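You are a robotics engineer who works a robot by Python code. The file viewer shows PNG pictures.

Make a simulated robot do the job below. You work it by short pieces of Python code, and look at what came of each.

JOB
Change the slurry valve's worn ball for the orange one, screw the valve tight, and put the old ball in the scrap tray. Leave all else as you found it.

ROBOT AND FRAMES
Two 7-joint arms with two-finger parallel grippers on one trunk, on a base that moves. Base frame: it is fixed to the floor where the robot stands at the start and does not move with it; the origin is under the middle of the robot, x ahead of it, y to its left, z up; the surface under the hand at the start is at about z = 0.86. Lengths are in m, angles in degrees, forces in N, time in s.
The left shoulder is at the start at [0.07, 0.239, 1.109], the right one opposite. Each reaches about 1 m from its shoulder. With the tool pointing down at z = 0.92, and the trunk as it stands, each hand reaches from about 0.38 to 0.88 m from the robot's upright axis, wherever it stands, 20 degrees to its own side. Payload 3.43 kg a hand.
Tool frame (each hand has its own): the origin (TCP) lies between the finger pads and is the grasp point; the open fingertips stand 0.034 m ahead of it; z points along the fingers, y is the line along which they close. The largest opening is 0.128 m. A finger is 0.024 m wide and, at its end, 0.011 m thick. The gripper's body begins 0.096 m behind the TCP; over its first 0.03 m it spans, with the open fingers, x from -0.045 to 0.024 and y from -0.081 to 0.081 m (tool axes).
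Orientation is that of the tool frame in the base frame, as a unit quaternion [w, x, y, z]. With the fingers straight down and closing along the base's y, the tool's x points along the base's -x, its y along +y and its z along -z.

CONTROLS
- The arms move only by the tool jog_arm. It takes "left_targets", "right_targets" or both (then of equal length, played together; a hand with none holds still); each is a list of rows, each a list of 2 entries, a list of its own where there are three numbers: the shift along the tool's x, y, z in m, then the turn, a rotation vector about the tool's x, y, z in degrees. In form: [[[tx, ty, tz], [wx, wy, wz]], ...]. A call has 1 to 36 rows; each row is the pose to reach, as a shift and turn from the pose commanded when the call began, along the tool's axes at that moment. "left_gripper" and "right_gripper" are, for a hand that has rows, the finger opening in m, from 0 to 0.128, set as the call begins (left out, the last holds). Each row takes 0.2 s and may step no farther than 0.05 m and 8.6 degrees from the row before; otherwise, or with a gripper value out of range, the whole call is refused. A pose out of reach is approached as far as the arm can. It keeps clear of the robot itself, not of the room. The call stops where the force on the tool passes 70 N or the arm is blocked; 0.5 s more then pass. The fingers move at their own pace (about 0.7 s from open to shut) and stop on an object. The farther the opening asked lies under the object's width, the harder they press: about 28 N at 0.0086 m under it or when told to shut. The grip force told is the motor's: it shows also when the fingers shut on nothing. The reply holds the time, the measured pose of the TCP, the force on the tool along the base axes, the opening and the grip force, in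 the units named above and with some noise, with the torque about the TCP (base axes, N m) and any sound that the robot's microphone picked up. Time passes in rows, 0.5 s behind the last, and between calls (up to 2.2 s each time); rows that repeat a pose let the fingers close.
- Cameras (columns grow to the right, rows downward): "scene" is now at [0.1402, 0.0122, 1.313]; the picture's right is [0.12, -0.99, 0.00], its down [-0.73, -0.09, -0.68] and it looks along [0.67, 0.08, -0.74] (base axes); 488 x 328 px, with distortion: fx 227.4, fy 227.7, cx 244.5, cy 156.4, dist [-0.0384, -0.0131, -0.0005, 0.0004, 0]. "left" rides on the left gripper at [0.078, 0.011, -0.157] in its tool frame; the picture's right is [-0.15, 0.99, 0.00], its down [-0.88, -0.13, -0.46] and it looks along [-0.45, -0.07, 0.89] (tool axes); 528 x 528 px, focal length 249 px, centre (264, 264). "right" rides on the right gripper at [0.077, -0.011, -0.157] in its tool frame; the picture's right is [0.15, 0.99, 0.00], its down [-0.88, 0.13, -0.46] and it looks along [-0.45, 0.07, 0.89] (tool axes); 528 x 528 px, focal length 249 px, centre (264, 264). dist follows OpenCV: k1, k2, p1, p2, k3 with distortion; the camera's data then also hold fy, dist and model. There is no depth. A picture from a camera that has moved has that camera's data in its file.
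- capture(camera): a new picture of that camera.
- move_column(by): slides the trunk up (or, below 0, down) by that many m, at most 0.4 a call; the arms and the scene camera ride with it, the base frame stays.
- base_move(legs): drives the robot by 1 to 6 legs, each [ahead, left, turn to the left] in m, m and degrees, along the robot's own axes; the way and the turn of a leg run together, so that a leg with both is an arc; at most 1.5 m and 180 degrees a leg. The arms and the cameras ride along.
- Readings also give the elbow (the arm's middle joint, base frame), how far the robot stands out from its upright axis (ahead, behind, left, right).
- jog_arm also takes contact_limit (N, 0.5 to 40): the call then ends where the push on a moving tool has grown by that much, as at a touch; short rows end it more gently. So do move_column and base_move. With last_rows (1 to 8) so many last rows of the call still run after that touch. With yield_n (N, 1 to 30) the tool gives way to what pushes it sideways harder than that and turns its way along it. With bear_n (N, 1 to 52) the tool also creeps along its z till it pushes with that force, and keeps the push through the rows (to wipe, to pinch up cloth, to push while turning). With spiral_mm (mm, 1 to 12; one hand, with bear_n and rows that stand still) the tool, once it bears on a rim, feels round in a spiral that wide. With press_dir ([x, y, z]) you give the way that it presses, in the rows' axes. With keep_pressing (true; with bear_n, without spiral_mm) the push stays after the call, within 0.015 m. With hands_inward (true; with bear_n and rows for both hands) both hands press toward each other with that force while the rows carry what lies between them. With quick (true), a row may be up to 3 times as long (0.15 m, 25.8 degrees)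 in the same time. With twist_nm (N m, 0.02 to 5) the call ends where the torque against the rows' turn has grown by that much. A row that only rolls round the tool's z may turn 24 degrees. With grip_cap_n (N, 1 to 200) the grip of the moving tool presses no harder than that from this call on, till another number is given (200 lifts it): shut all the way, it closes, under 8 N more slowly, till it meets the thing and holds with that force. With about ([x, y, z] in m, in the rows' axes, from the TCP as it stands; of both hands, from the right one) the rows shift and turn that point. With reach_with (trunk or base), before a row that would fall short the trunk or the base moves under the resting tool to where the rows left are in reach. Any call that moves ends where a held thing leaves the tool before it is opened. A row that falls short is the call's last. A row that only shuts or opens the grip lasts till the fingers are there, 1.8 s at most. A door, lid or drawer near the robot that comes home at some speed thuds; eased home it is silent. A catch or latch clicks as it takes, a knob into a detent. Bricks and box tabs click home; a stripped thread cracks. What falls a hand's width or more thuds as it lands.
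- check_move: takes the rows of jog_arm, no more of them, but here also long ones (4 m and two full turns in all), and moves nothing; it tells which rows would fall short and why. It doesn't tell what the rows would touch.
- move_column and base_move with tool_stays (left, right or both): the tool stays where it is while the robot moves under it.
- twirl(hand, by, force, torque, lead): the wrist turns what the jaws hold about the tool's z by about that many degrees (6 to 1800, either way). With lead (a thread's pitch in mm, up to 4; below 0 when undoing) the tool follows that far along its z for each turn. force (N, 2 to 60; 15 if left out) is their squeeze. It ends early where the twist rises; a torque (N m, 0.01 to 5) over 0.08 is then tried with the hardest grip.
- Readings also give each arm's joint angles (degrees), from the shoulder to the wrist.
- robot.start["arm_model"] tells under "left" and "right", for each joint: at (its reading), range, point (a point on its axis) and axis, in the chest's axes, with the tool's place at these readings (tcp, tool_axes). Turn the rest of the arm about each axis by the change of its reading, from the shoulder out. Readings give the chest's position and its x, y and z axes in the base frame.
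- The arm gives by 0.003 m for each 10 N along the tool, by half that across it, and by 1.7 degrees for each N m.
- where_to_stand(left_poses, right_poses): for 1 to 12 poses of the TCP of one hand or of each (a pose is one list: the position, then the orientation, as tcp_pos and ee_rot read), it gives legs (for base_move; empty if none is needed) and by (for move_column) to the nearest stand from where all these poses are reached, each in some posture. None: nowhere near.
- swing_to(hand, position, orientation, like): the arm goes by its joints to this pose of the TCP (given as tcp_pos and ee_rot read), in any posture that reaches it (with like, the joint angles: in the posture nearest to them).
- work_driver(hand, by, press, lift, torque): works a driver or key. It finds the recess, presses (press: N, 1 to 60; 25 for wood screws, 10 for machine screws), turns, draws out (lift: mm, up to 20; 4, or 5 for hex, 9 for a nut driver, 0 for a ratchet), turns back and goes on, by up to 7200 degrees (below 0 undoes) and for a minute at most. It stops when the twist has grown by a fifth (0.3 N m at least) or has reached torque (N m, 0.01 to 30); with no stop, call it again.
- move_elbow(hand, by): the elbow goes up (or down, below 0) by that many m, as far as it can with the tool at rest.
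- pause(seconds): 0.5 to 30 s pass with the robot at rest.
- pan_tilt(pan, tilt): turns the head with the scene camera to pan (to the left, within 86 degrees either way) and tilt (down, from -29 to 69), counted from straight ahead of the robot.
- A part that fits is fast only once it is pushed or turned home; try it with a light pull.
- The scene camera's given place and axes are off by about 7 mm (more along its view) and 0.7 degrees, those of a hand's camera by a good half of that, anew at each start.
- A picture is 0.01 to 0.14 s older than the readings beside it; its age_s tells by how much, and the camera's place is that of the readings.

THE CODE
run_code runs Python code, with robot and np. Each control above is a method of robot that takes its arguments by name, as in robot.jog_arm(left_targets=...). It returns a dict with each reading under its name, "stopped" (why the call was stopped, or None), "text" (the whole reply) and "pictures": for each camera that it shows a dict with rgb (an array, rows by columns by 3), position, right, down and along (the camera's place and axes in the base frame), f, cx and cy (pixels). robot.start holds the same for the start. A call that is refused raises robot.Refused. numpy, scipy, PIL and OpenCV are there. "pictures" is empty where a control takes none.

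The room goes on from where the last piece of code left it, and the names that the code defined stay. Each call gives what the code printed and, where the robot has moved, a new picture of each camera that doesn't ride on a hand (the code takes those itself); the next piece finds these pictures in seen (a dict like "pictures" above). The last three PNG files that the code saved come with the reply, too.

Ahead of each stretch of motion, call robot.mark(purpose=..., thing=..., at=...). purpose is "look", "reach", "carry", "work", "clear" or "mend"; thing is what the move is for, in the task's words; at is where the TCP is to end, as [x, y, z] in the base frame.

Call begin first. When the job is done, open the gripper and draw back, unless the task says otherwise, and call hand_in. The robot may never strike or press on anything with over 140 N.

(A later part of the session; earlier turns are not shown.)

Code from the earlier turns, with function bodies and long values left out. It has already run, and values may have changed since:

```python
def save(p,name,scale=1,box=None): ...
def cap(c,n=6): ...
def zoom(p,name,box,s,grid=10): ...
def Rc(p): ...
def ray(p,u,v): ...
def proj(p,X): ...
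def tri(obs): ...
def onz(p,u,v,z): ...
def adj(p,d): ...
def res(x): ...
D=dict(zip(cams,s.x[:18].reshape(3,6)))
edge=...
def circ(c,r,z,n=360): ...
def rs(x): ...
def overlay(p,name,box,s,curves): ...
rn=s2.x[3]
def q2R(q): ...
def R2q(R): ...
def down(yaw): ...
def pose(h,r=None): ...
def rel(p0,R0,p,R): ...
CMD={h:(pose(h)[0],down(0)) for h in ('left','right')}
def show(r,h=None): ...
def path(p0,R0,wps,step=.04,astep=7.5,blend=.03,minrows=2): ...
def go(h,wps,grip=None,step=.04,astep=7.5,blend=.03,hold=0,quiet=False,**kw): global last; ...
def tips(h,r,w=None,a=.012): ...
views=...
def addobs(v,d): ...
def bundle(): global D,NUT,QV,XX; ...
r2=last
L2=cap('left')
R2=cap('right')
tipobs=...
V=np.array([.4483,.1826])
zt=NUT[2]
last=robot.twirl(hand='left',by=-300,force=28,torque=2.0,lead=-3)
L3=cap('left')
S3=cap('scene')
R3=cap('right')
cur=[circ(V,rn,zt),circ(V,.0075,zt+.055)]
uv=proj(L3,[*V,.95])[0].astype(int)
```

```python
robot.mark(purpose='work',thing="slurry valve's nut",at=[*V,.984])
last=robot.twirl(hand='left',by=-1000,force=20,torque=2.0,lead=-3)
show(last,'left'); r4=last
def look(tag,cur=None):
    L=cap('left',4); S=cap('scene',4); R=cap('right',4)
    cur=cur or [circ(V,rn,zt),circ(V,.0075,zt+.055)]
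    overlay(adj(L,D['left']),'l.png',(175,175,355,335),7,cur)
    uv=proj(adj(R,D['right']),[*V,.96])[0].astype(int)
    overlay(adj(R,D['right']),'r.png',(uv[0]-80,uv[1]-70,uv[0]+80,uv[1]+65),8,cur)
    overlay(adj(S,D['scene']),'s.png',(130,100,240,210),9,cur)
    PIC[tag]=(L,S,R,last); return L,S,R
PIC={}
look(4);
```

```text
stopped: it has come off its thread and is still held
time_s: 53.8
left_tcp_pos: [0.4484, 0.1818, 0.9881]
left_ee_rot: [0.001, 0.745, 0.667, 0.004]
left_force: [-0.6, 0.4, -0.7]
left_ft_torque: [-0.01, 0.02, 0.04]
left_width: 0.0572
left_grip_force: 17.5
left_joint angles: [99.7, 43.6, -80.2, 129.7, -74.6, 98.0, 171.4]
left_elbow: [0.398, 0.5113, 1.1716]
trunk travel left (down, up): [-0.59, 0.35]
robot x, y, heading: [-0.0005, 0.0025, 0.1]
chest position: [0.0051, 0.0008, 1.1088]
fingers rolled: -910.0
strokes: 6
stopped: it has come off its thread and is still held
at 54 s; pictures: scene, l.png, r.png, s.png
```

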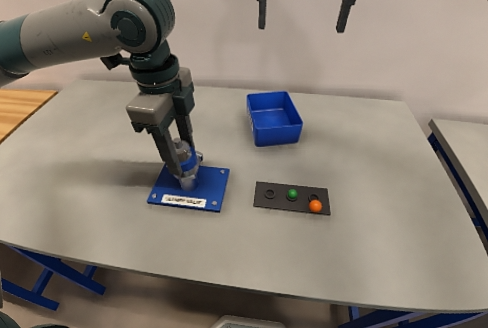

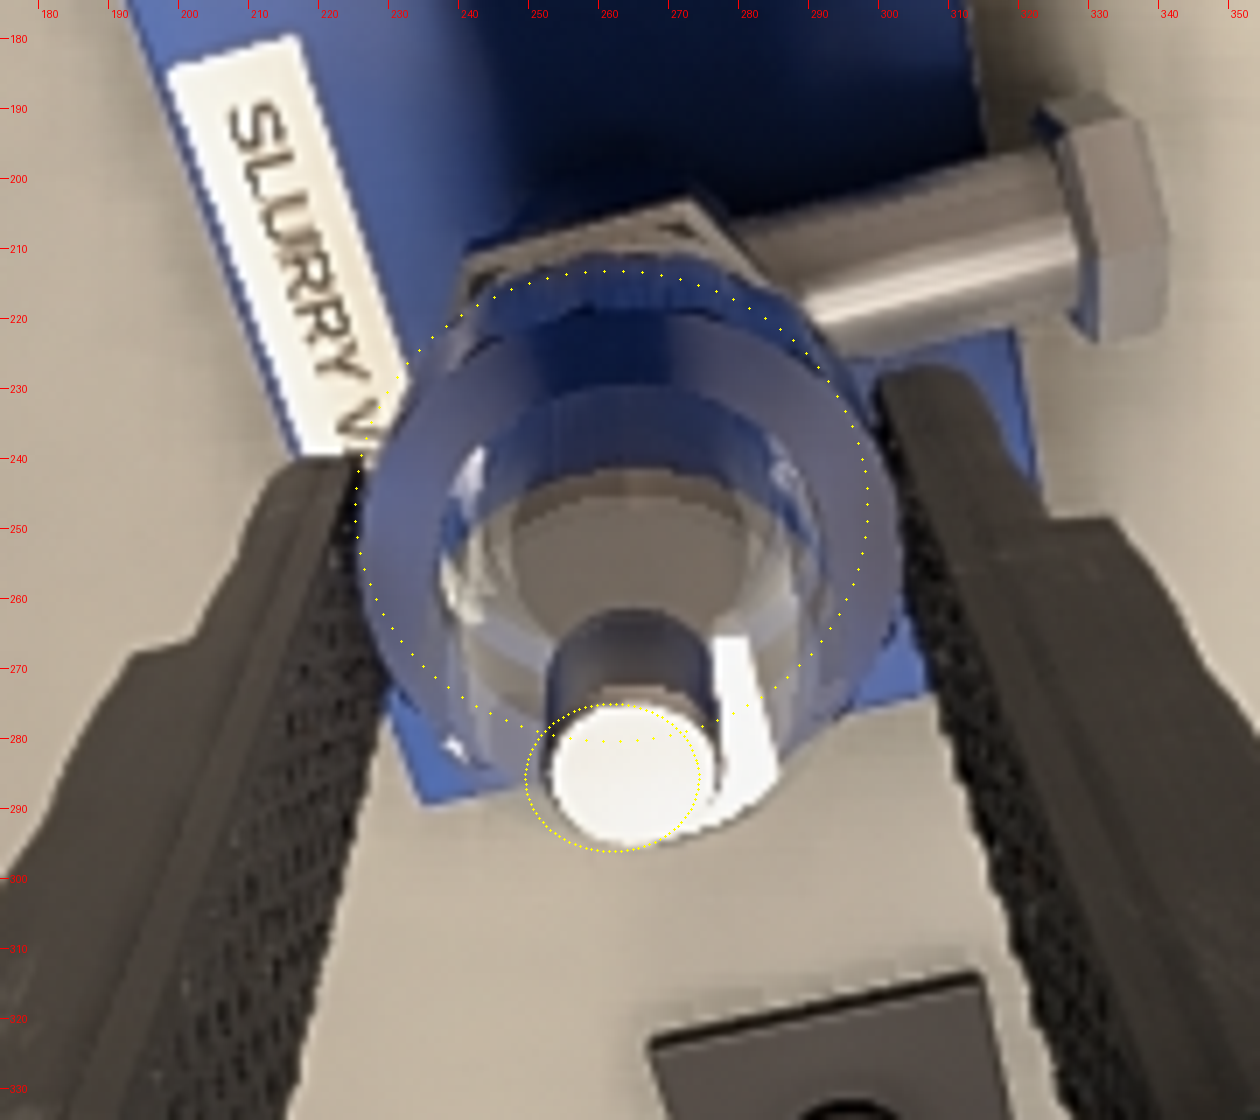

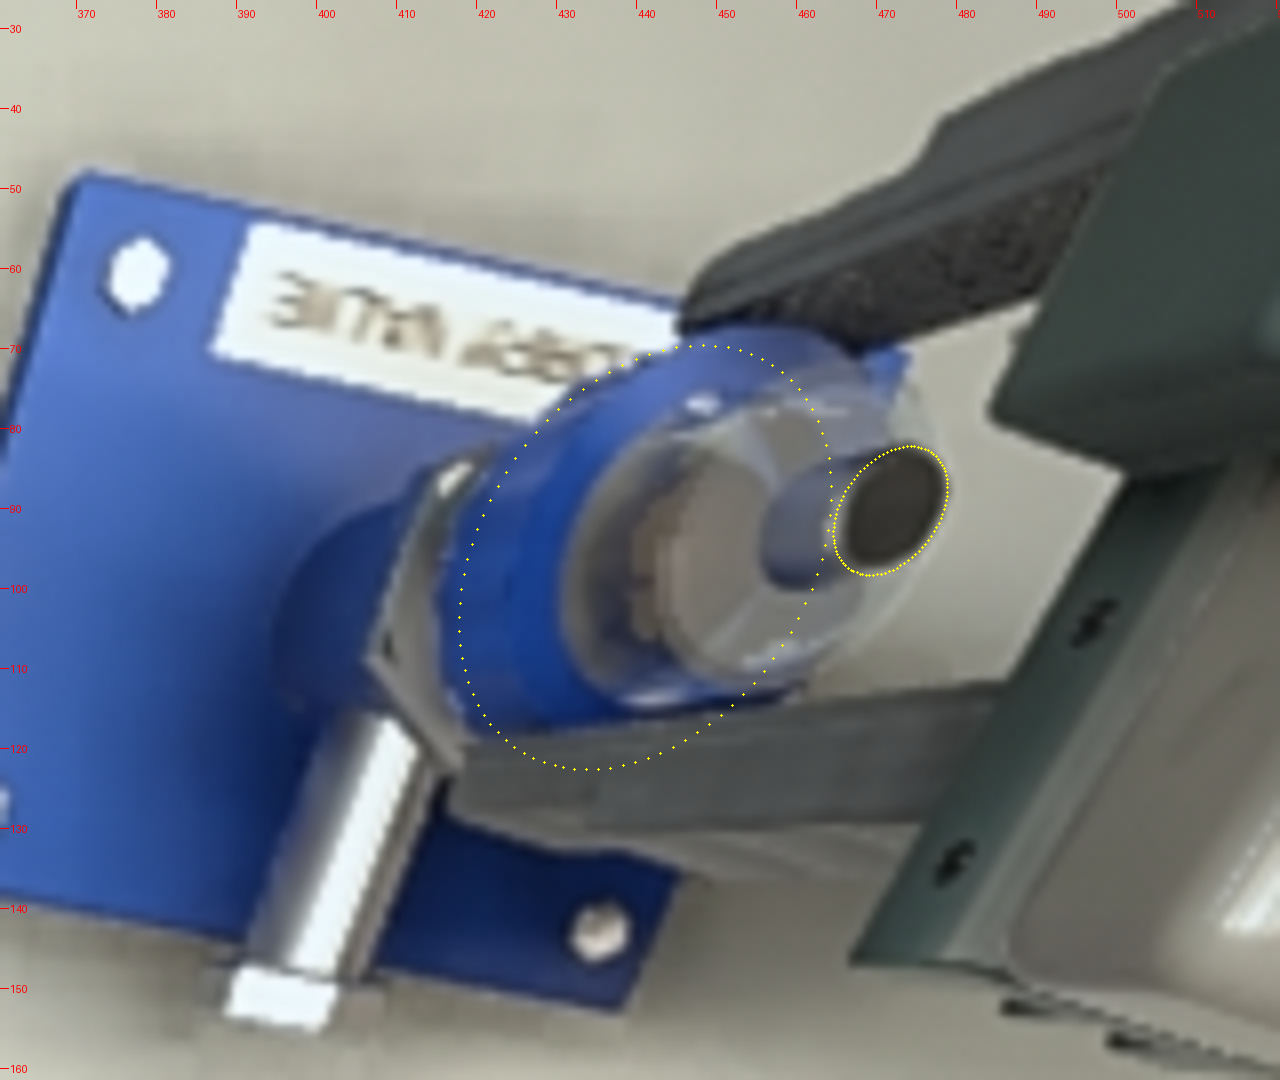

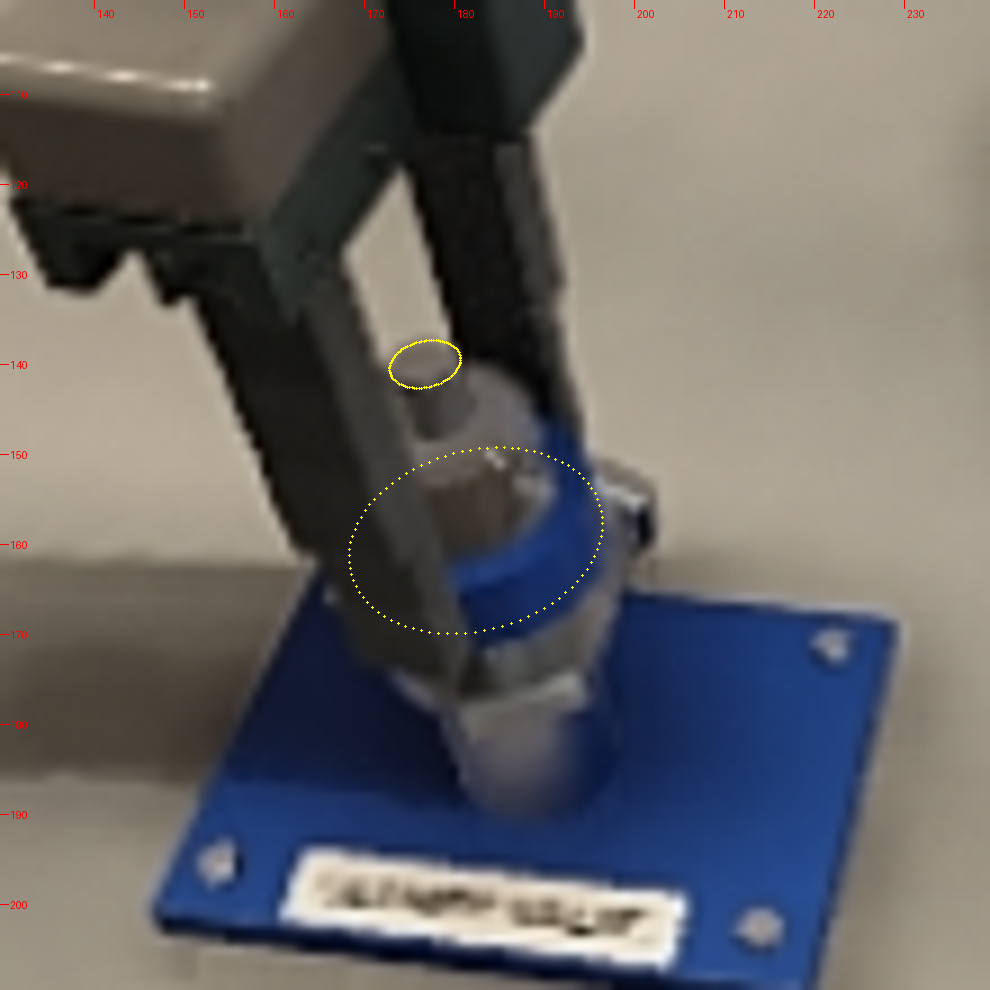

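```python
CMD['left']=pose('left')
p0,R0=CMD['left']
print(robot.check_move(left_targets=[rel(p0,R0,[*V,1.075],down(-110)),rel(p0,R0,[.46,.42,1.08],down(-110))])['text'])
robot.mark(purpose='carry',thing="slurry valve's nut",at=[*V,1.075])
go('left',[([*V,1.075],down(-110))],step=.008)
look(5);
```

```text
every row is in reach
stopped: None
time_s: 56.8
left_tcp_pos: [0.4469, 0.1836, 1.0781]
left_ee_rot: [0.0, 0.819, 0.574, -0.001]
left_force: [-0.3, 0.3, -0.2]
left_ft_torque: [0.0, 0.02, 0.0]
left_width: 0.0567
left_grip_force: 27.7
left_joint angles: [116.1, 43.2, -86.5, 123.1, -62.3, 96.9, 152.3]
left_elbow: [0.3749, 0.5103, 1.2584]
left joints allow a turn about the tool's z of: [330.0, -20.0]
trunk travel left (down, up): [-0.59, 0.35]
robot x, y, heading: [-0.0005, 0.0025, 0.1]
chest position: [0.0049, 0.0006, 1.1081]
at 57 s; pictures: scene, l.png, r.png, s.png
```

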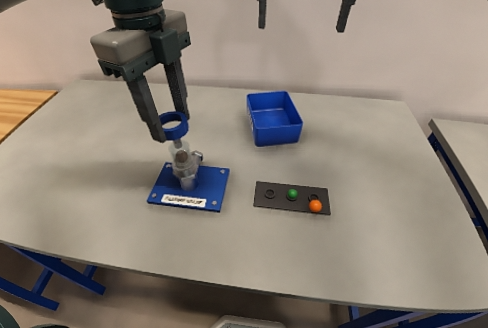

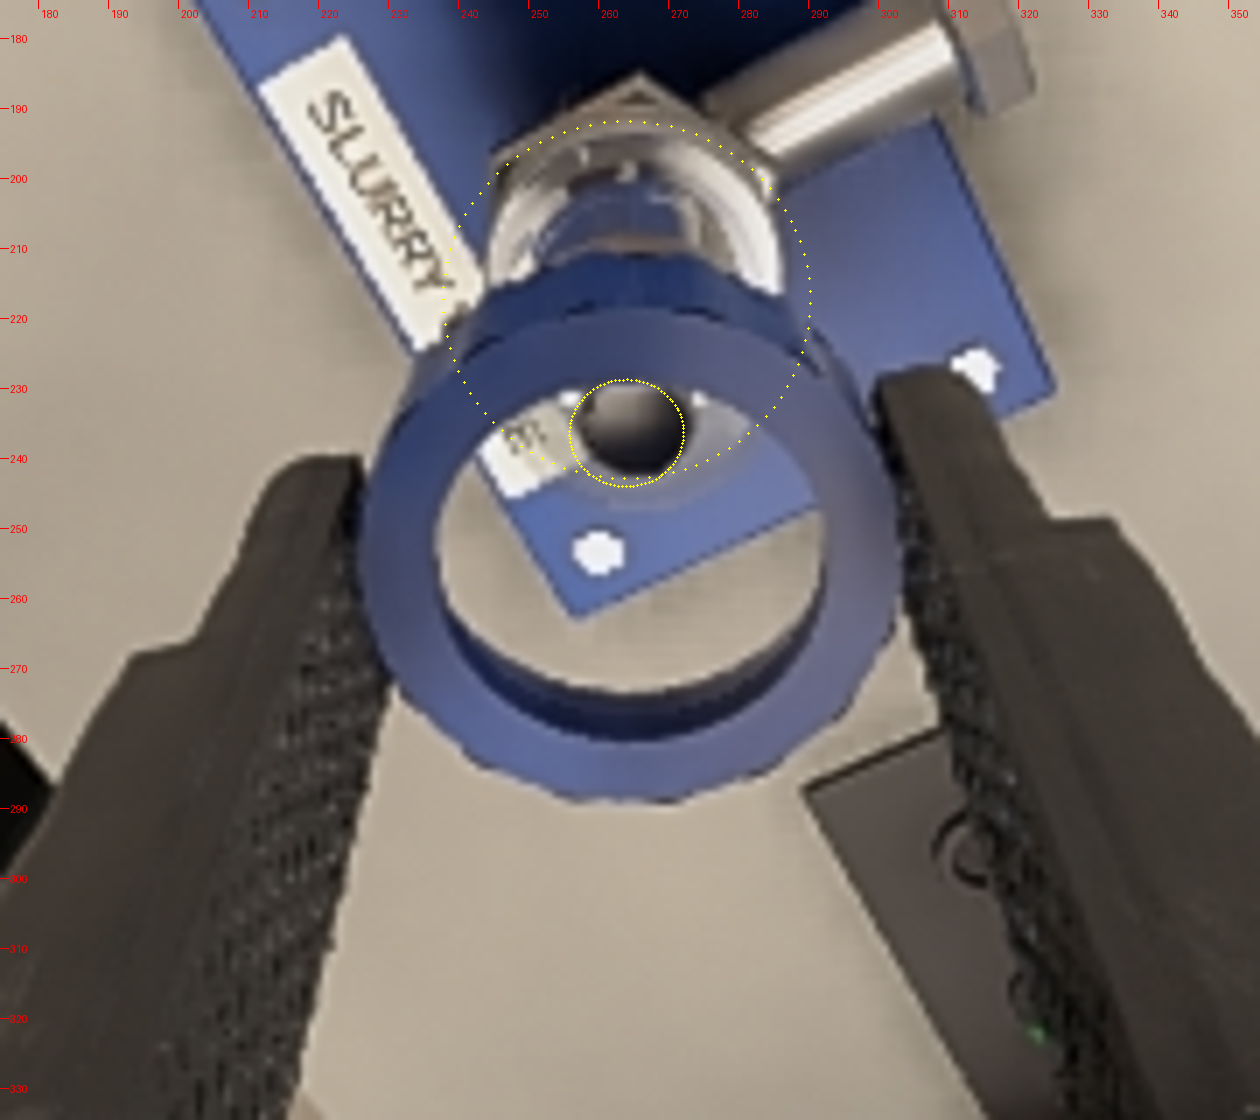

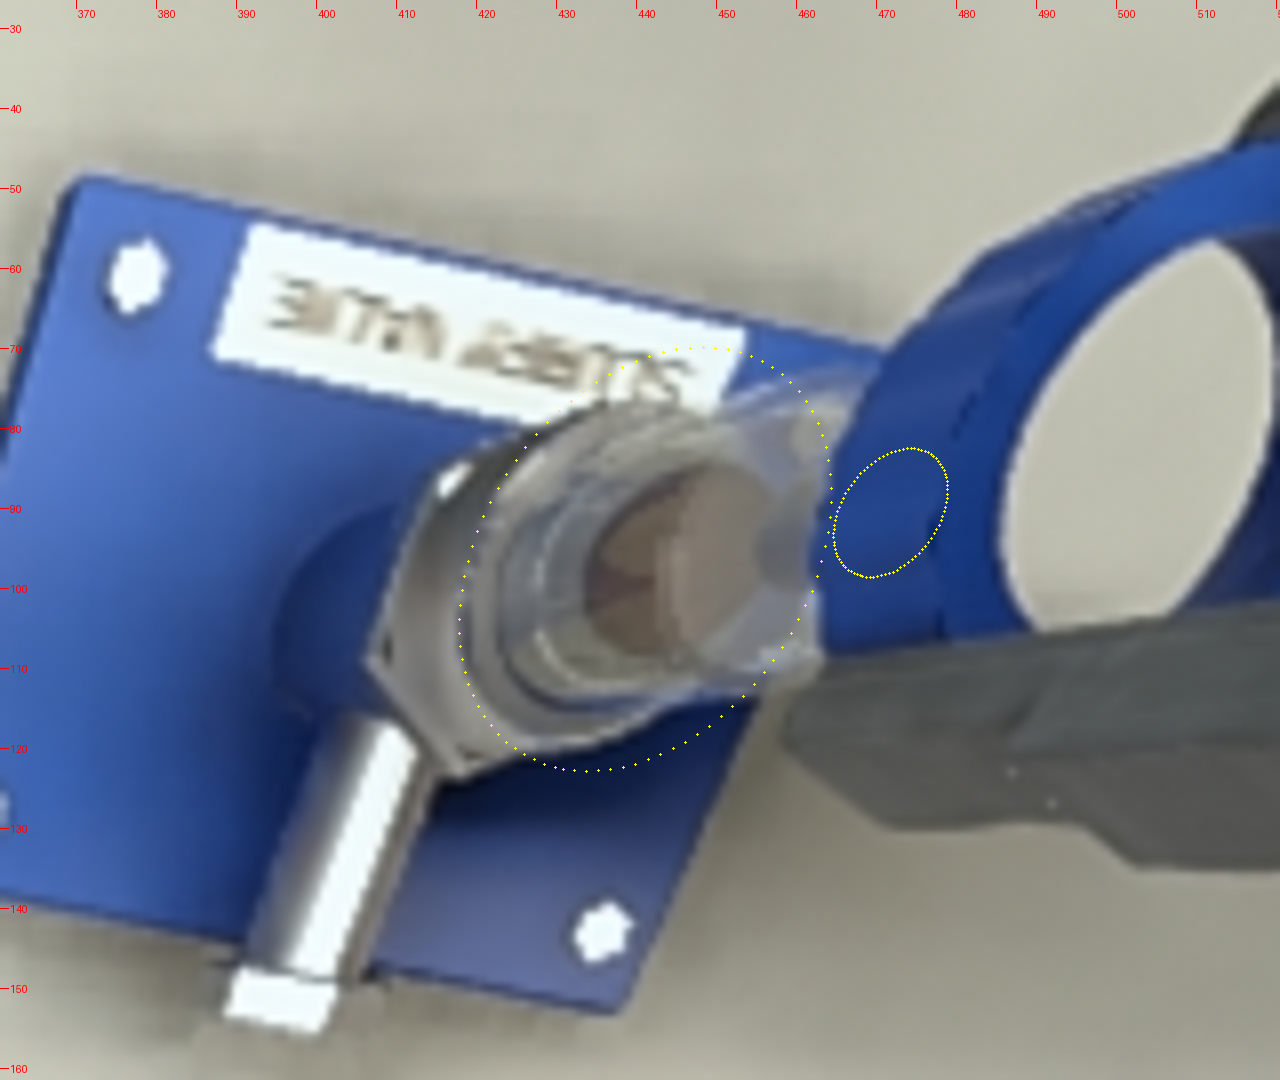

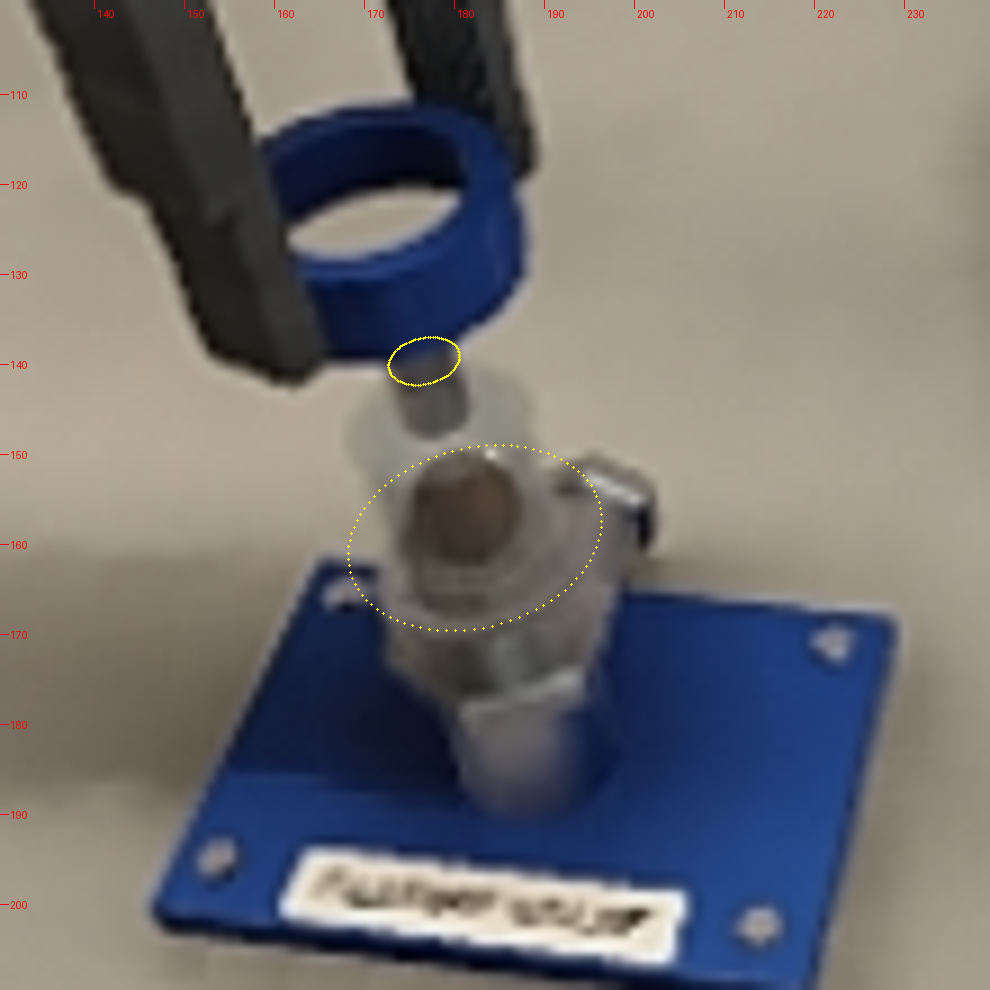

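```python
def go2(wl,wr,gl=None,gr=None,step=.04,**kw):
    global last
    pl=path(*CMD['left'],wl,step); pr=path(*CMD['right'],wr,step); n=max(len(pl),len(pr))
    pl=path(*CMD['left'],wl,step,minrows=n); pr=path(*CMD['right'],wr,step,minrows=n)
    a=dict(left_targets=[rel(*CMD['left'],*x) for x in pl],right_targets=[rel(*CMD['right'],*x) for x in pr])
    t=robot.check_move(**a)['text']; print(t)
    if 'every row' not in t: return
    if gl is not None: a['left_gripper']=gl
    if gr is not None: a['right_gripper']=gr
    last=robot.jog_arm(**a,**kw); show(last)
    CMD['left'],CMD['right']=(pl[-1],pr[-1]) if not last['stopped'] else (pose('left'),pose('right'))
CMD['left']=(pose('left')[0],down(-110)); CMD['right']=(pose('right')[0],down(0))
robot.mark(purpose='reach',thing="slurry valve's clear dome",at=[*V,1.075])
go2([([.48,.45,1.078],down(-110))],[([*V,1.075],down(15))],gr=.065)
L6=cap('left'); S6=cap('scene'); R6=cap('right'); r6=last
cur=[circ(V,.0075,zt+.055),circ(V,.02,zt+.035)]
def ov(p,c,name,X,cur,half=70,s=8):
    q=adj(p,D[c]); uv=proj(q,X)[0].astype(int); overlay(q,name,(uv[0]-half,uv[1]-half,uv[0]+half,uv[1]+half),s,cur)
ov(L6,'left','l.png',[*V,.96],cur,50,11); ov(R6,'right','r.png',[*V,.96],cur,75,8); ov(S6,'scene','s.png',[*V,.96],cur,45,11)
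```

```text
every row is in reach
stopped: None
time_s: 59.8
left_tcp_pos: [0.4814, 0.4497, 1.0751]
left_ee_rot: [0.0, 0.819, 0.574, -0.001]
left_force: [-0.7, 0.5, 0.8]
left_ft_torque: [0.02, -0.01, -0.01]
left_width: 0.0567
left_grip_force: 27.7
left_joint angles: [112.9, 70.6, -85.1, 109.6, -73.1, 112.0, 112.7]
left_elbow: [0.227, 0.6332, 1.1798]
right_tcp_pos: [0.447, 0.1818, 1.0769]
right_ee_rot: [0.001, -0.129, 0.992, -0.001]
right_force: [0.6, 0.0, 0.5]
right_ft_torque: [0.0, -0.03, 0.03]
right_width: 0.0645
right_grip_force: 0.1
right_joint angles: [117.5, -6.4, -88.5, 88.8, -62.9, 88.8, -99.3]
right_elbow: [0.4452, -0.1565, 1.3034]
left joints allow a turn about the tool's z of: [280.0, -60.0]
right joints allow a turn about the tool's z of: [200.0, -80.0]
trunk travel left (down, up): [-0.59, 0.35]
robot x, y, heading: [-0.0005, 0.0025, 0.1]
chest position: [0.0039, 0.0036, 1.11]
at 60 s; pictures: scene, l.png, r.png, s.png
```

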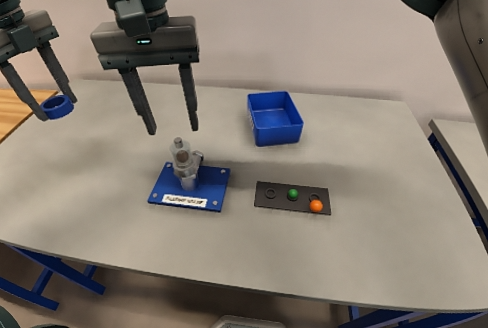

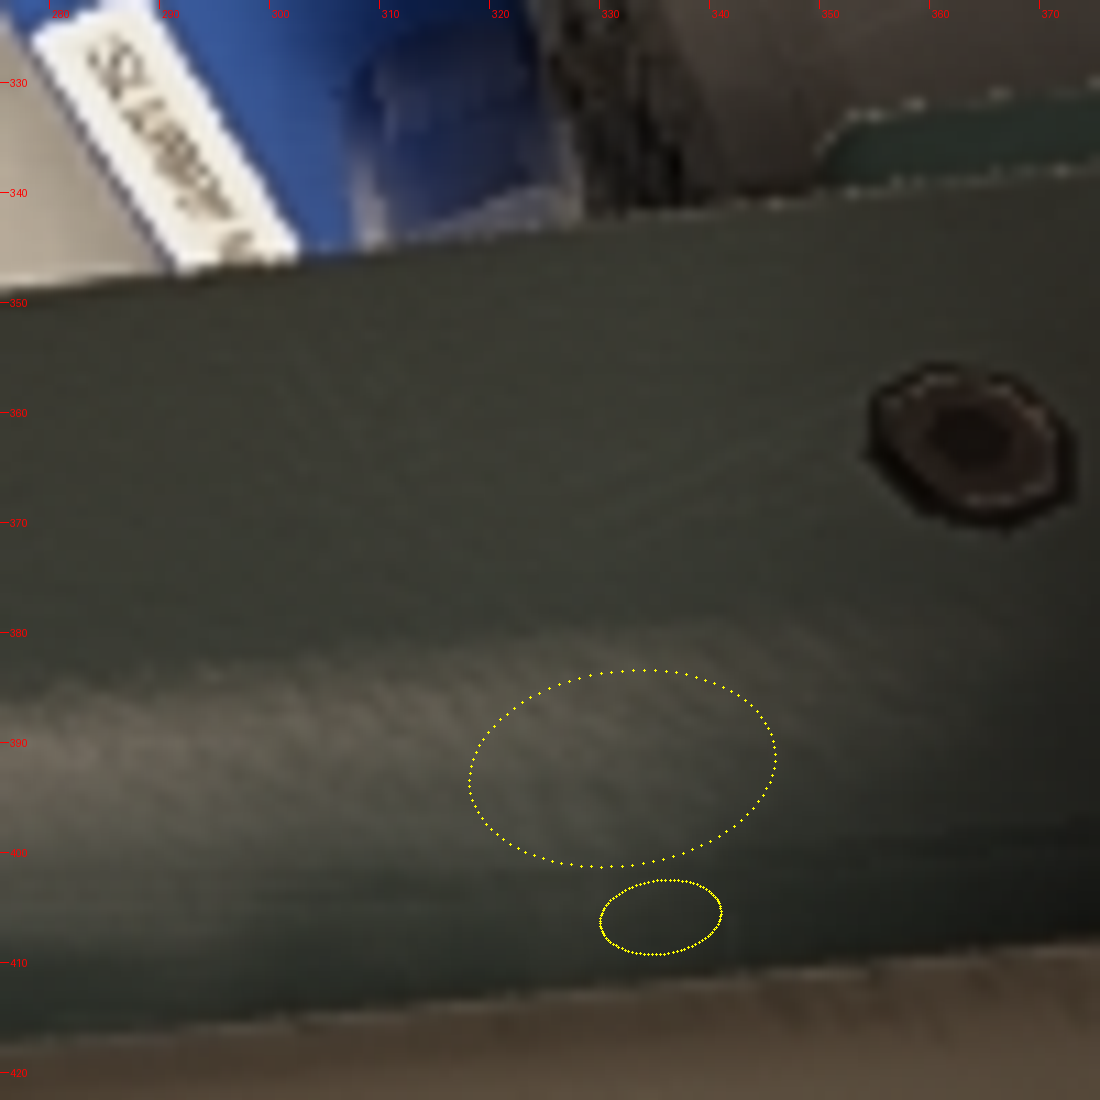

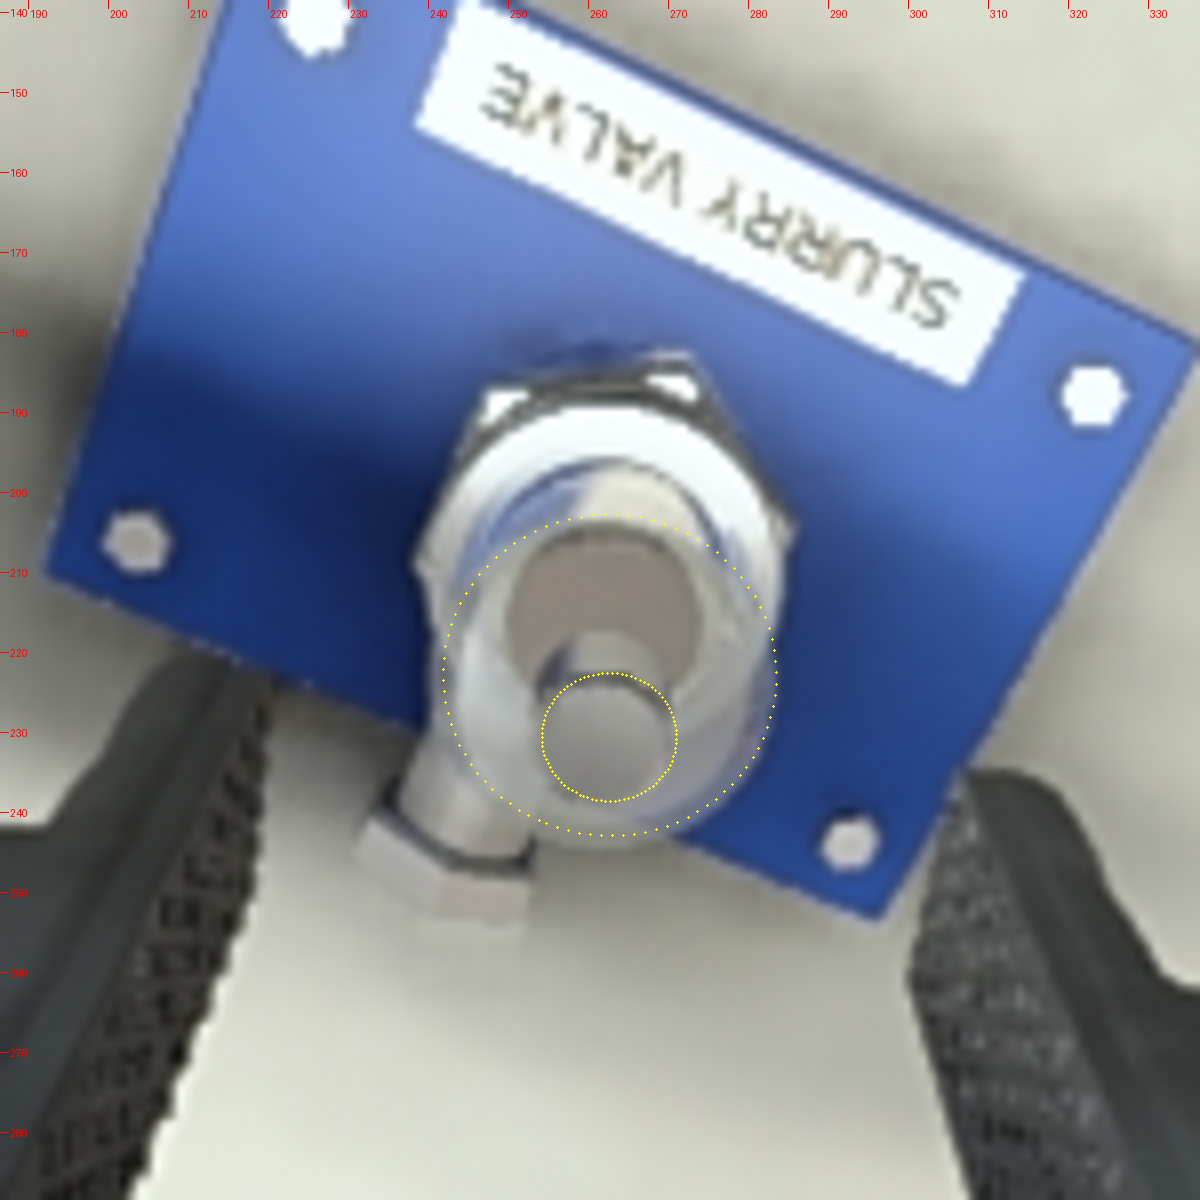

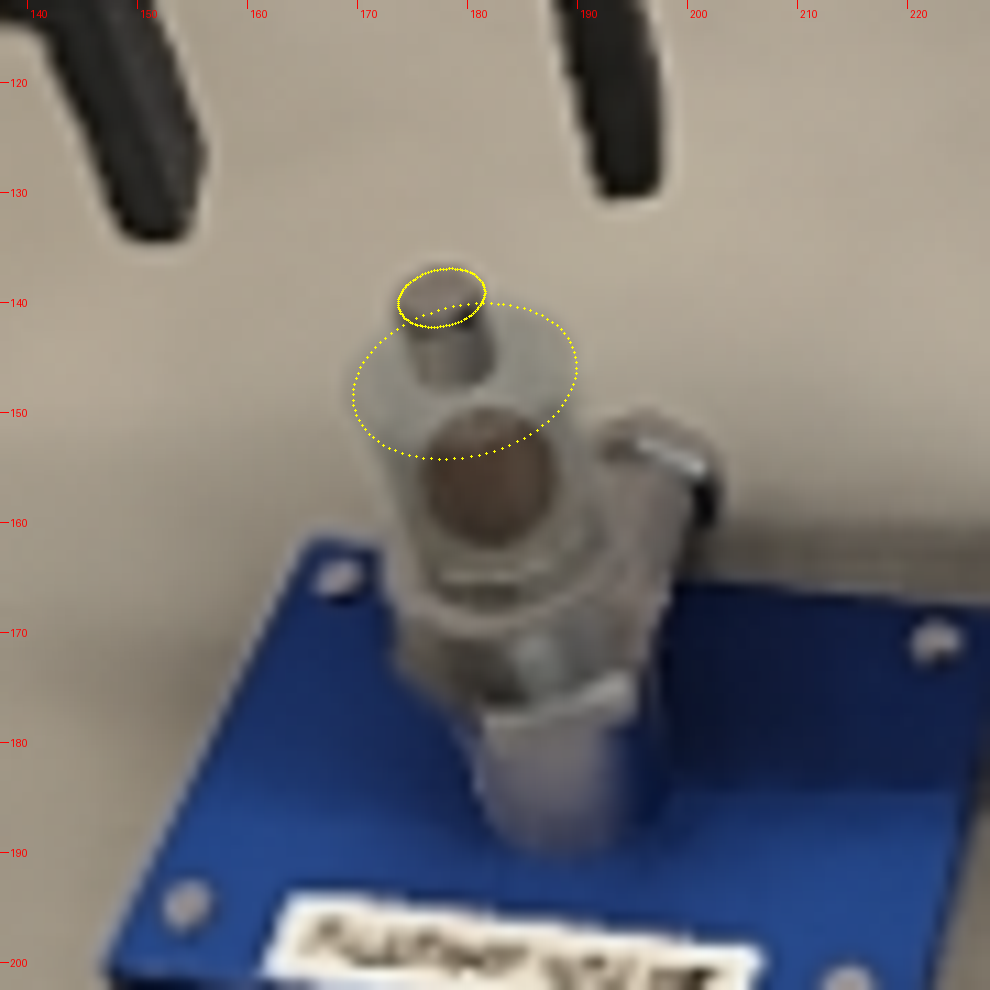

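```python
def tcp_from_cam(h,n=1):
    return pose(h)[0]
VR=np.array([.4488,.1822])
CMD['right']=(pose('right')[0],down(15))
robot.mark(purpose='reach',thing="slurry valve's clear dome",at=[*VR,1.0])
go('right',[([*VR,1.0],down(15))],step=.02)
R7=cap('right'); S7=cap('scene'); r7=last
cur=[circ(V,.0075,zt+.055),circ(V,.02,zt+.035),circ(V,.024,.953),tips('right',last)]
ov(R7,'right','r.png',[*V,.975],cur,70,8); ov(S7,'scene','s.png',[*V,.96],cur,45,11)
```

```text
stopped: None
time_s: 61.6
right_tcp_pos: [0.4485, 0.1824, 0.9984]
right_ee_rot: [-0.001, -0.131, 0.991, 0.0]
right_force: [-0.4, -0.2, -0.4]
right_ft_torque: [0.01, -0.01, -0.03]
right_width: 0.0645
right_grip_force: 0.1
right_joint angles: [112.3, -6.8, -93.8, 93.5, -68.3, 82.6, -97.0]
right_elbow: [0.4612, -0.1575, 1.2682]
right joints allow a turn about the tool's z of: [190.0, -80.0]
trunk travel left (down, up): [-0.59, 0.35]
robot x, y, heading: [-0.0005, 0.0025, 0.1]
chest position: [0.0039, 0.0036, 1.1101]
at 62 s; pictures: scene, r.png, s.png
```

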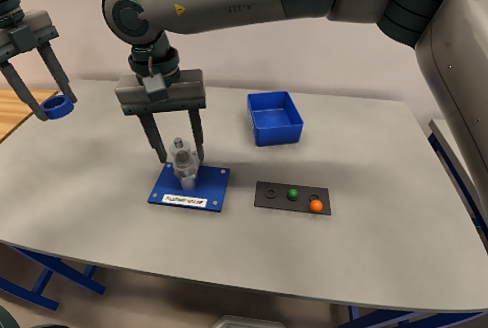

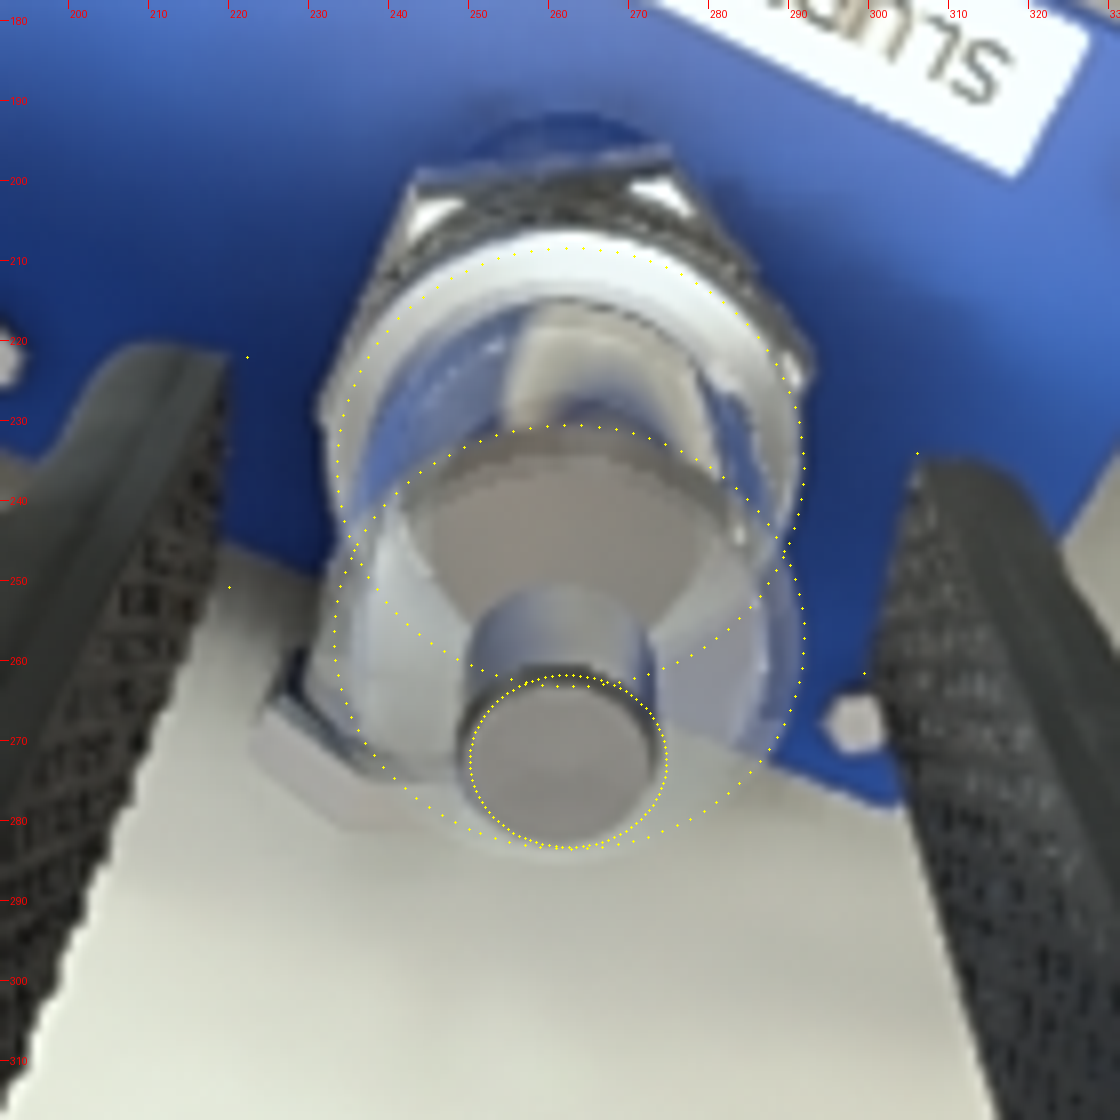

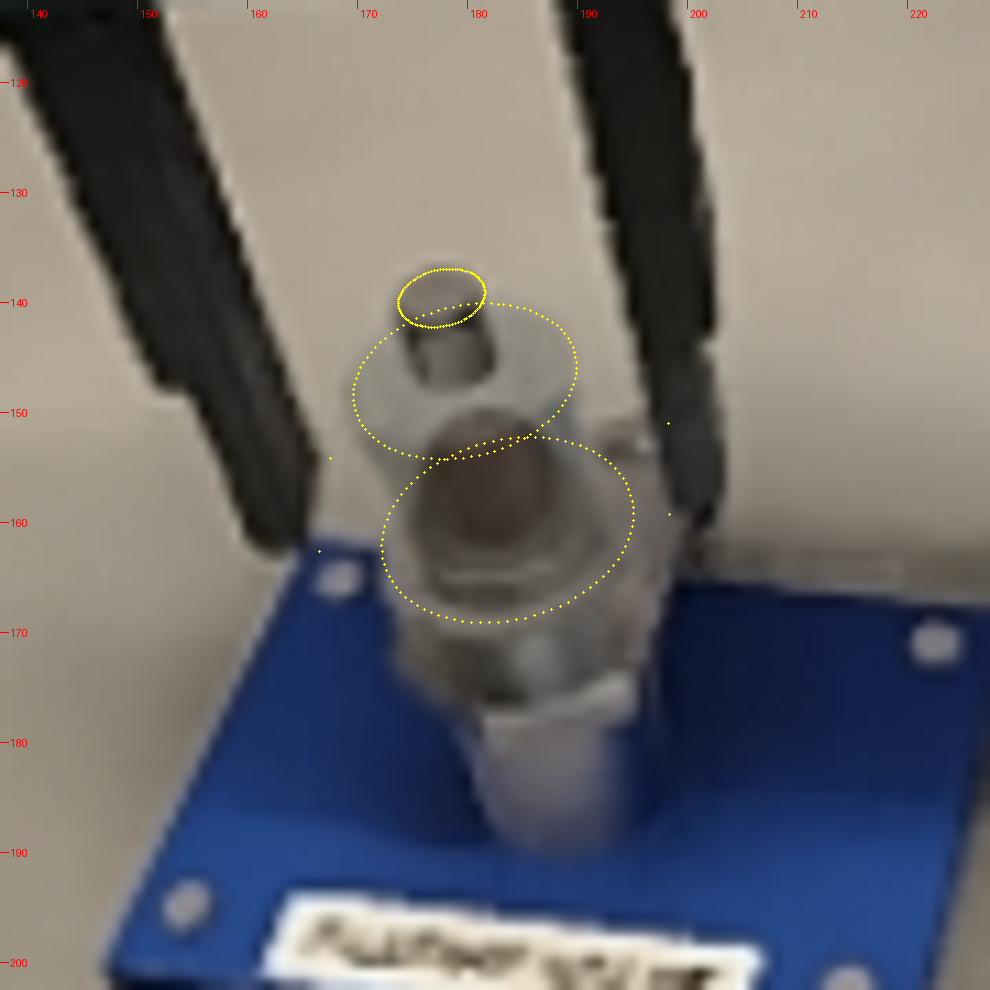

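```python
def grip(h,w,rows=1,**kw):
    global last
    last=robot.jog_arm(**{h+'_targets':[[[0,0,0],[0,0,0]]]*rows,h+'_gripper':w},**kw); show(last,h); return last
r8=grip('right',0.0,grip_cap_n=14)
R8=cap('right'); DOME_CMD=CMD['right']
if .035<last['right_width']<.045:
    robot.mark(purpose='carry',thing="slurry valve's clear dome",at=[*VR,1.06])
    go('right',[([*VR,1.06],down(15))],step=.008)
R9=cap('right'); S9=cap('scene'); r9=last
ov(R9,'right','r.png',[*V,.995],[],70,8); ov(S9,'scene','s.png',[*V,.99],[],50,11)
```

```text
stopped: None
time_s: 63.3
right_tcp_pos: [0.4483, 0.1828, 0.9984]
right_ee_rot: [-0.002, -0.133, 0.991, -0.002]
right_force: [0.2, -1.1, 3.3]
right_mean force: [-0.07, -0.21, 0.46]
right_ft_torque: [-0.01, 0.03, -0.06]
right_width: 0.0393
right_grip_force: 12.8
right_joint angles: [112.2, -6.9, -93.7, 93.2, -68.1, 82.8, -97.1]
right_elbow: [0.4588, -0.1571, 1.2684]
right joints allow a turn about the tool's z of: [190.0, -80.0]
trunk travel left (down, up): [-0.59, 0.35]
robot x, y, heading: [-0.0005, 0.0025, 0.1]
chest position: [0.0038, 0.0035, 1.1101]
stopped: None
time_s: 65.9
right_tcp_pos: [0.4493, 0.1836, 1.0588]
right_ee_rot: [-0.002, -0.133, 0.991, -0.002]
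right_force: [-0.4, -0.6, 0.1]
right_ft_torque: [0.04, -0.03, 0.01]
right_width: 0.0393
right_grip_force: 13.2
right_joint angles: [116.0, -6.7, -89.4, 89.4, -64.1, 88.1, -99.4]
right_elbow: [0.4494, -0.16, 1.2953]
right joints allow a turn about the tool's z of: [190.0, -80.0]
trunk travel left (down, up): [-0.59, 0.35]
robot x, y, heading: [-0.0005, 0.0025, 0.1]
chest position: [0.004, 0.0037, 1.1101]
at 66 s; pictures: scene, r.png, s.png
```

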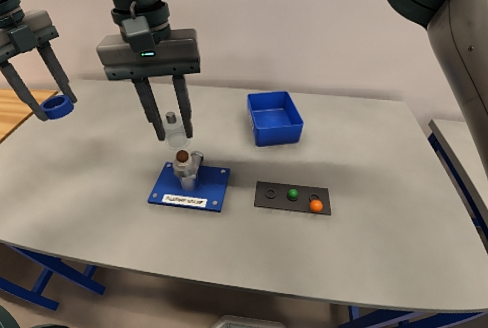

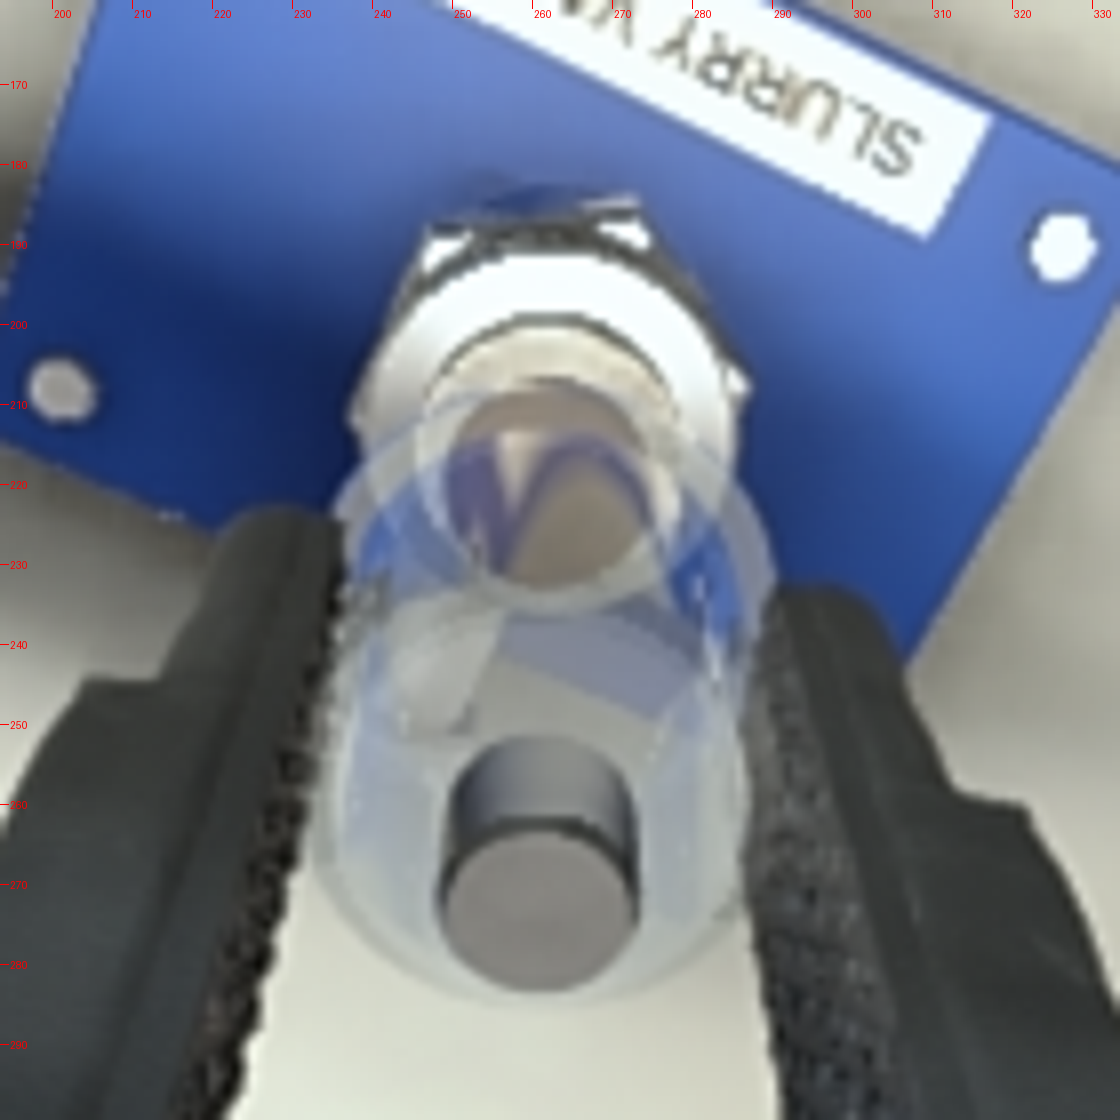

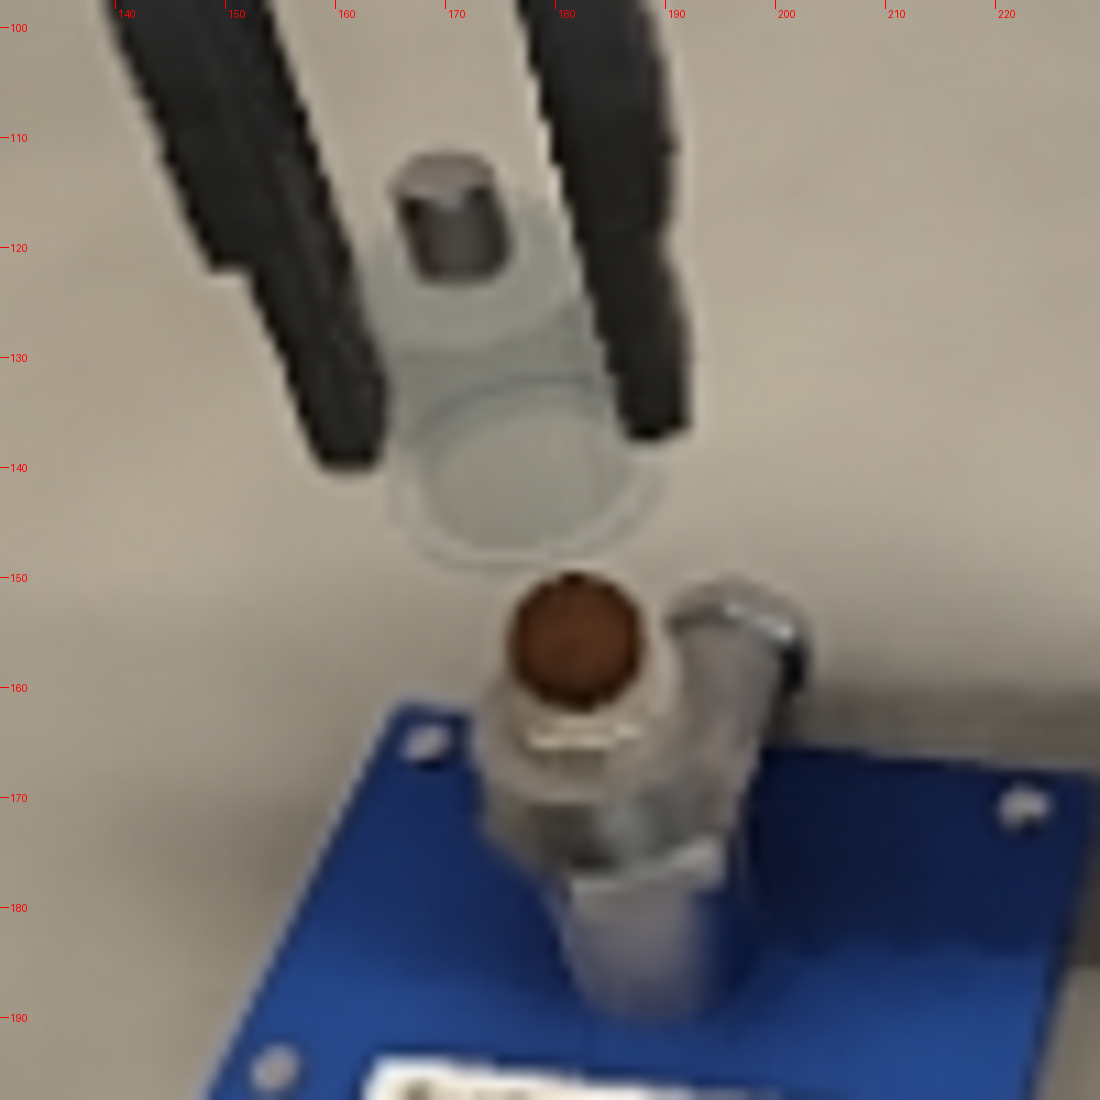

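```python
DP=np.array([.535,.04])
robot.mark(purpose='carry',thing="slurry valve's clear dome",at=[*DP,.908])
go('right',[([*DP,1.04],down(15)),([*DP,.921],down(15))],blend=.06,step=.035)
go('right',[([*DP,.901],down(15))],step=.002,contact_limit=3)
R10=cap('right'); S10=cap('scene'); r10=last
ov(R10,'right','r.png',[*DP,.88],[],90,6); ov(S10,'scene','s.png',[*DP,.89],[circ(DP,.024,.861)],45,11)
```

```text
stopped: None
time_s: 68.4
right_tcp_pos: [0.5338, 0.0415, 0.9198]
right_ee_rot: [-0.002, -0.133, 0.991, -0.002]
right_force: [-0.2, -0.5, -0.2]
right_ft_torque: [0.0, 0.03, 0.0]
right_width: 0.0393
right_grip_force: 13.1
right_joint angles: [103.5, 11.4, -99.4, 101.2, -78.1, 81.3, -107.3]
right_elbow: [0.4839, -0.2912, 1.2045]
right joints allow a turn about the tool's z of: [310.0, -60.0]
trunk travel left (down, up): [-0.59, 0.35]
robot x, y, heading: [-0.0005, 0.0025, 0.1]
chest position: [0.0042, 0.0022, 1.1096]
stopped: stopped in row 9 (right hand): the force on the tool changed by as much as was asked; the commanded pose now lies on the row's line, as far along as the tool got
time_s: 70.6
right_tcp_pos: [0.534, 0.0403, 0.9097]
right_ee_rot: [-0.002, -0.133, 0.991, -0.002]
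right_force: [0.1, 0.5, -0.2]
right_ft_torque: [0.02, -0.01, 0.0]
right_width: 0.0393
right_grip_force: 13.4
right_joint angles: [102.7, 11.3, -99.8, 101.3, -79.1, 80.7, -107.2]
right_elbow: [0.4869, -0.29, 1.1985]
right joints allow a turn about the tool's z of: [310.0, -60.0]
trunk travel left (down, up): [-0.59, 0.35]
robot x, y, heading: [-0.0005, 0.0025, 0.1]
chest position: [0.0041, 0.0022, 1.1096]
stopped in row 9 (right hand): the force on the tool changed by as much as was asked; the commanded pose now lies on the row's line, as far along as the tool got
at 71 s; pictures: scene, r.png, s.png
```

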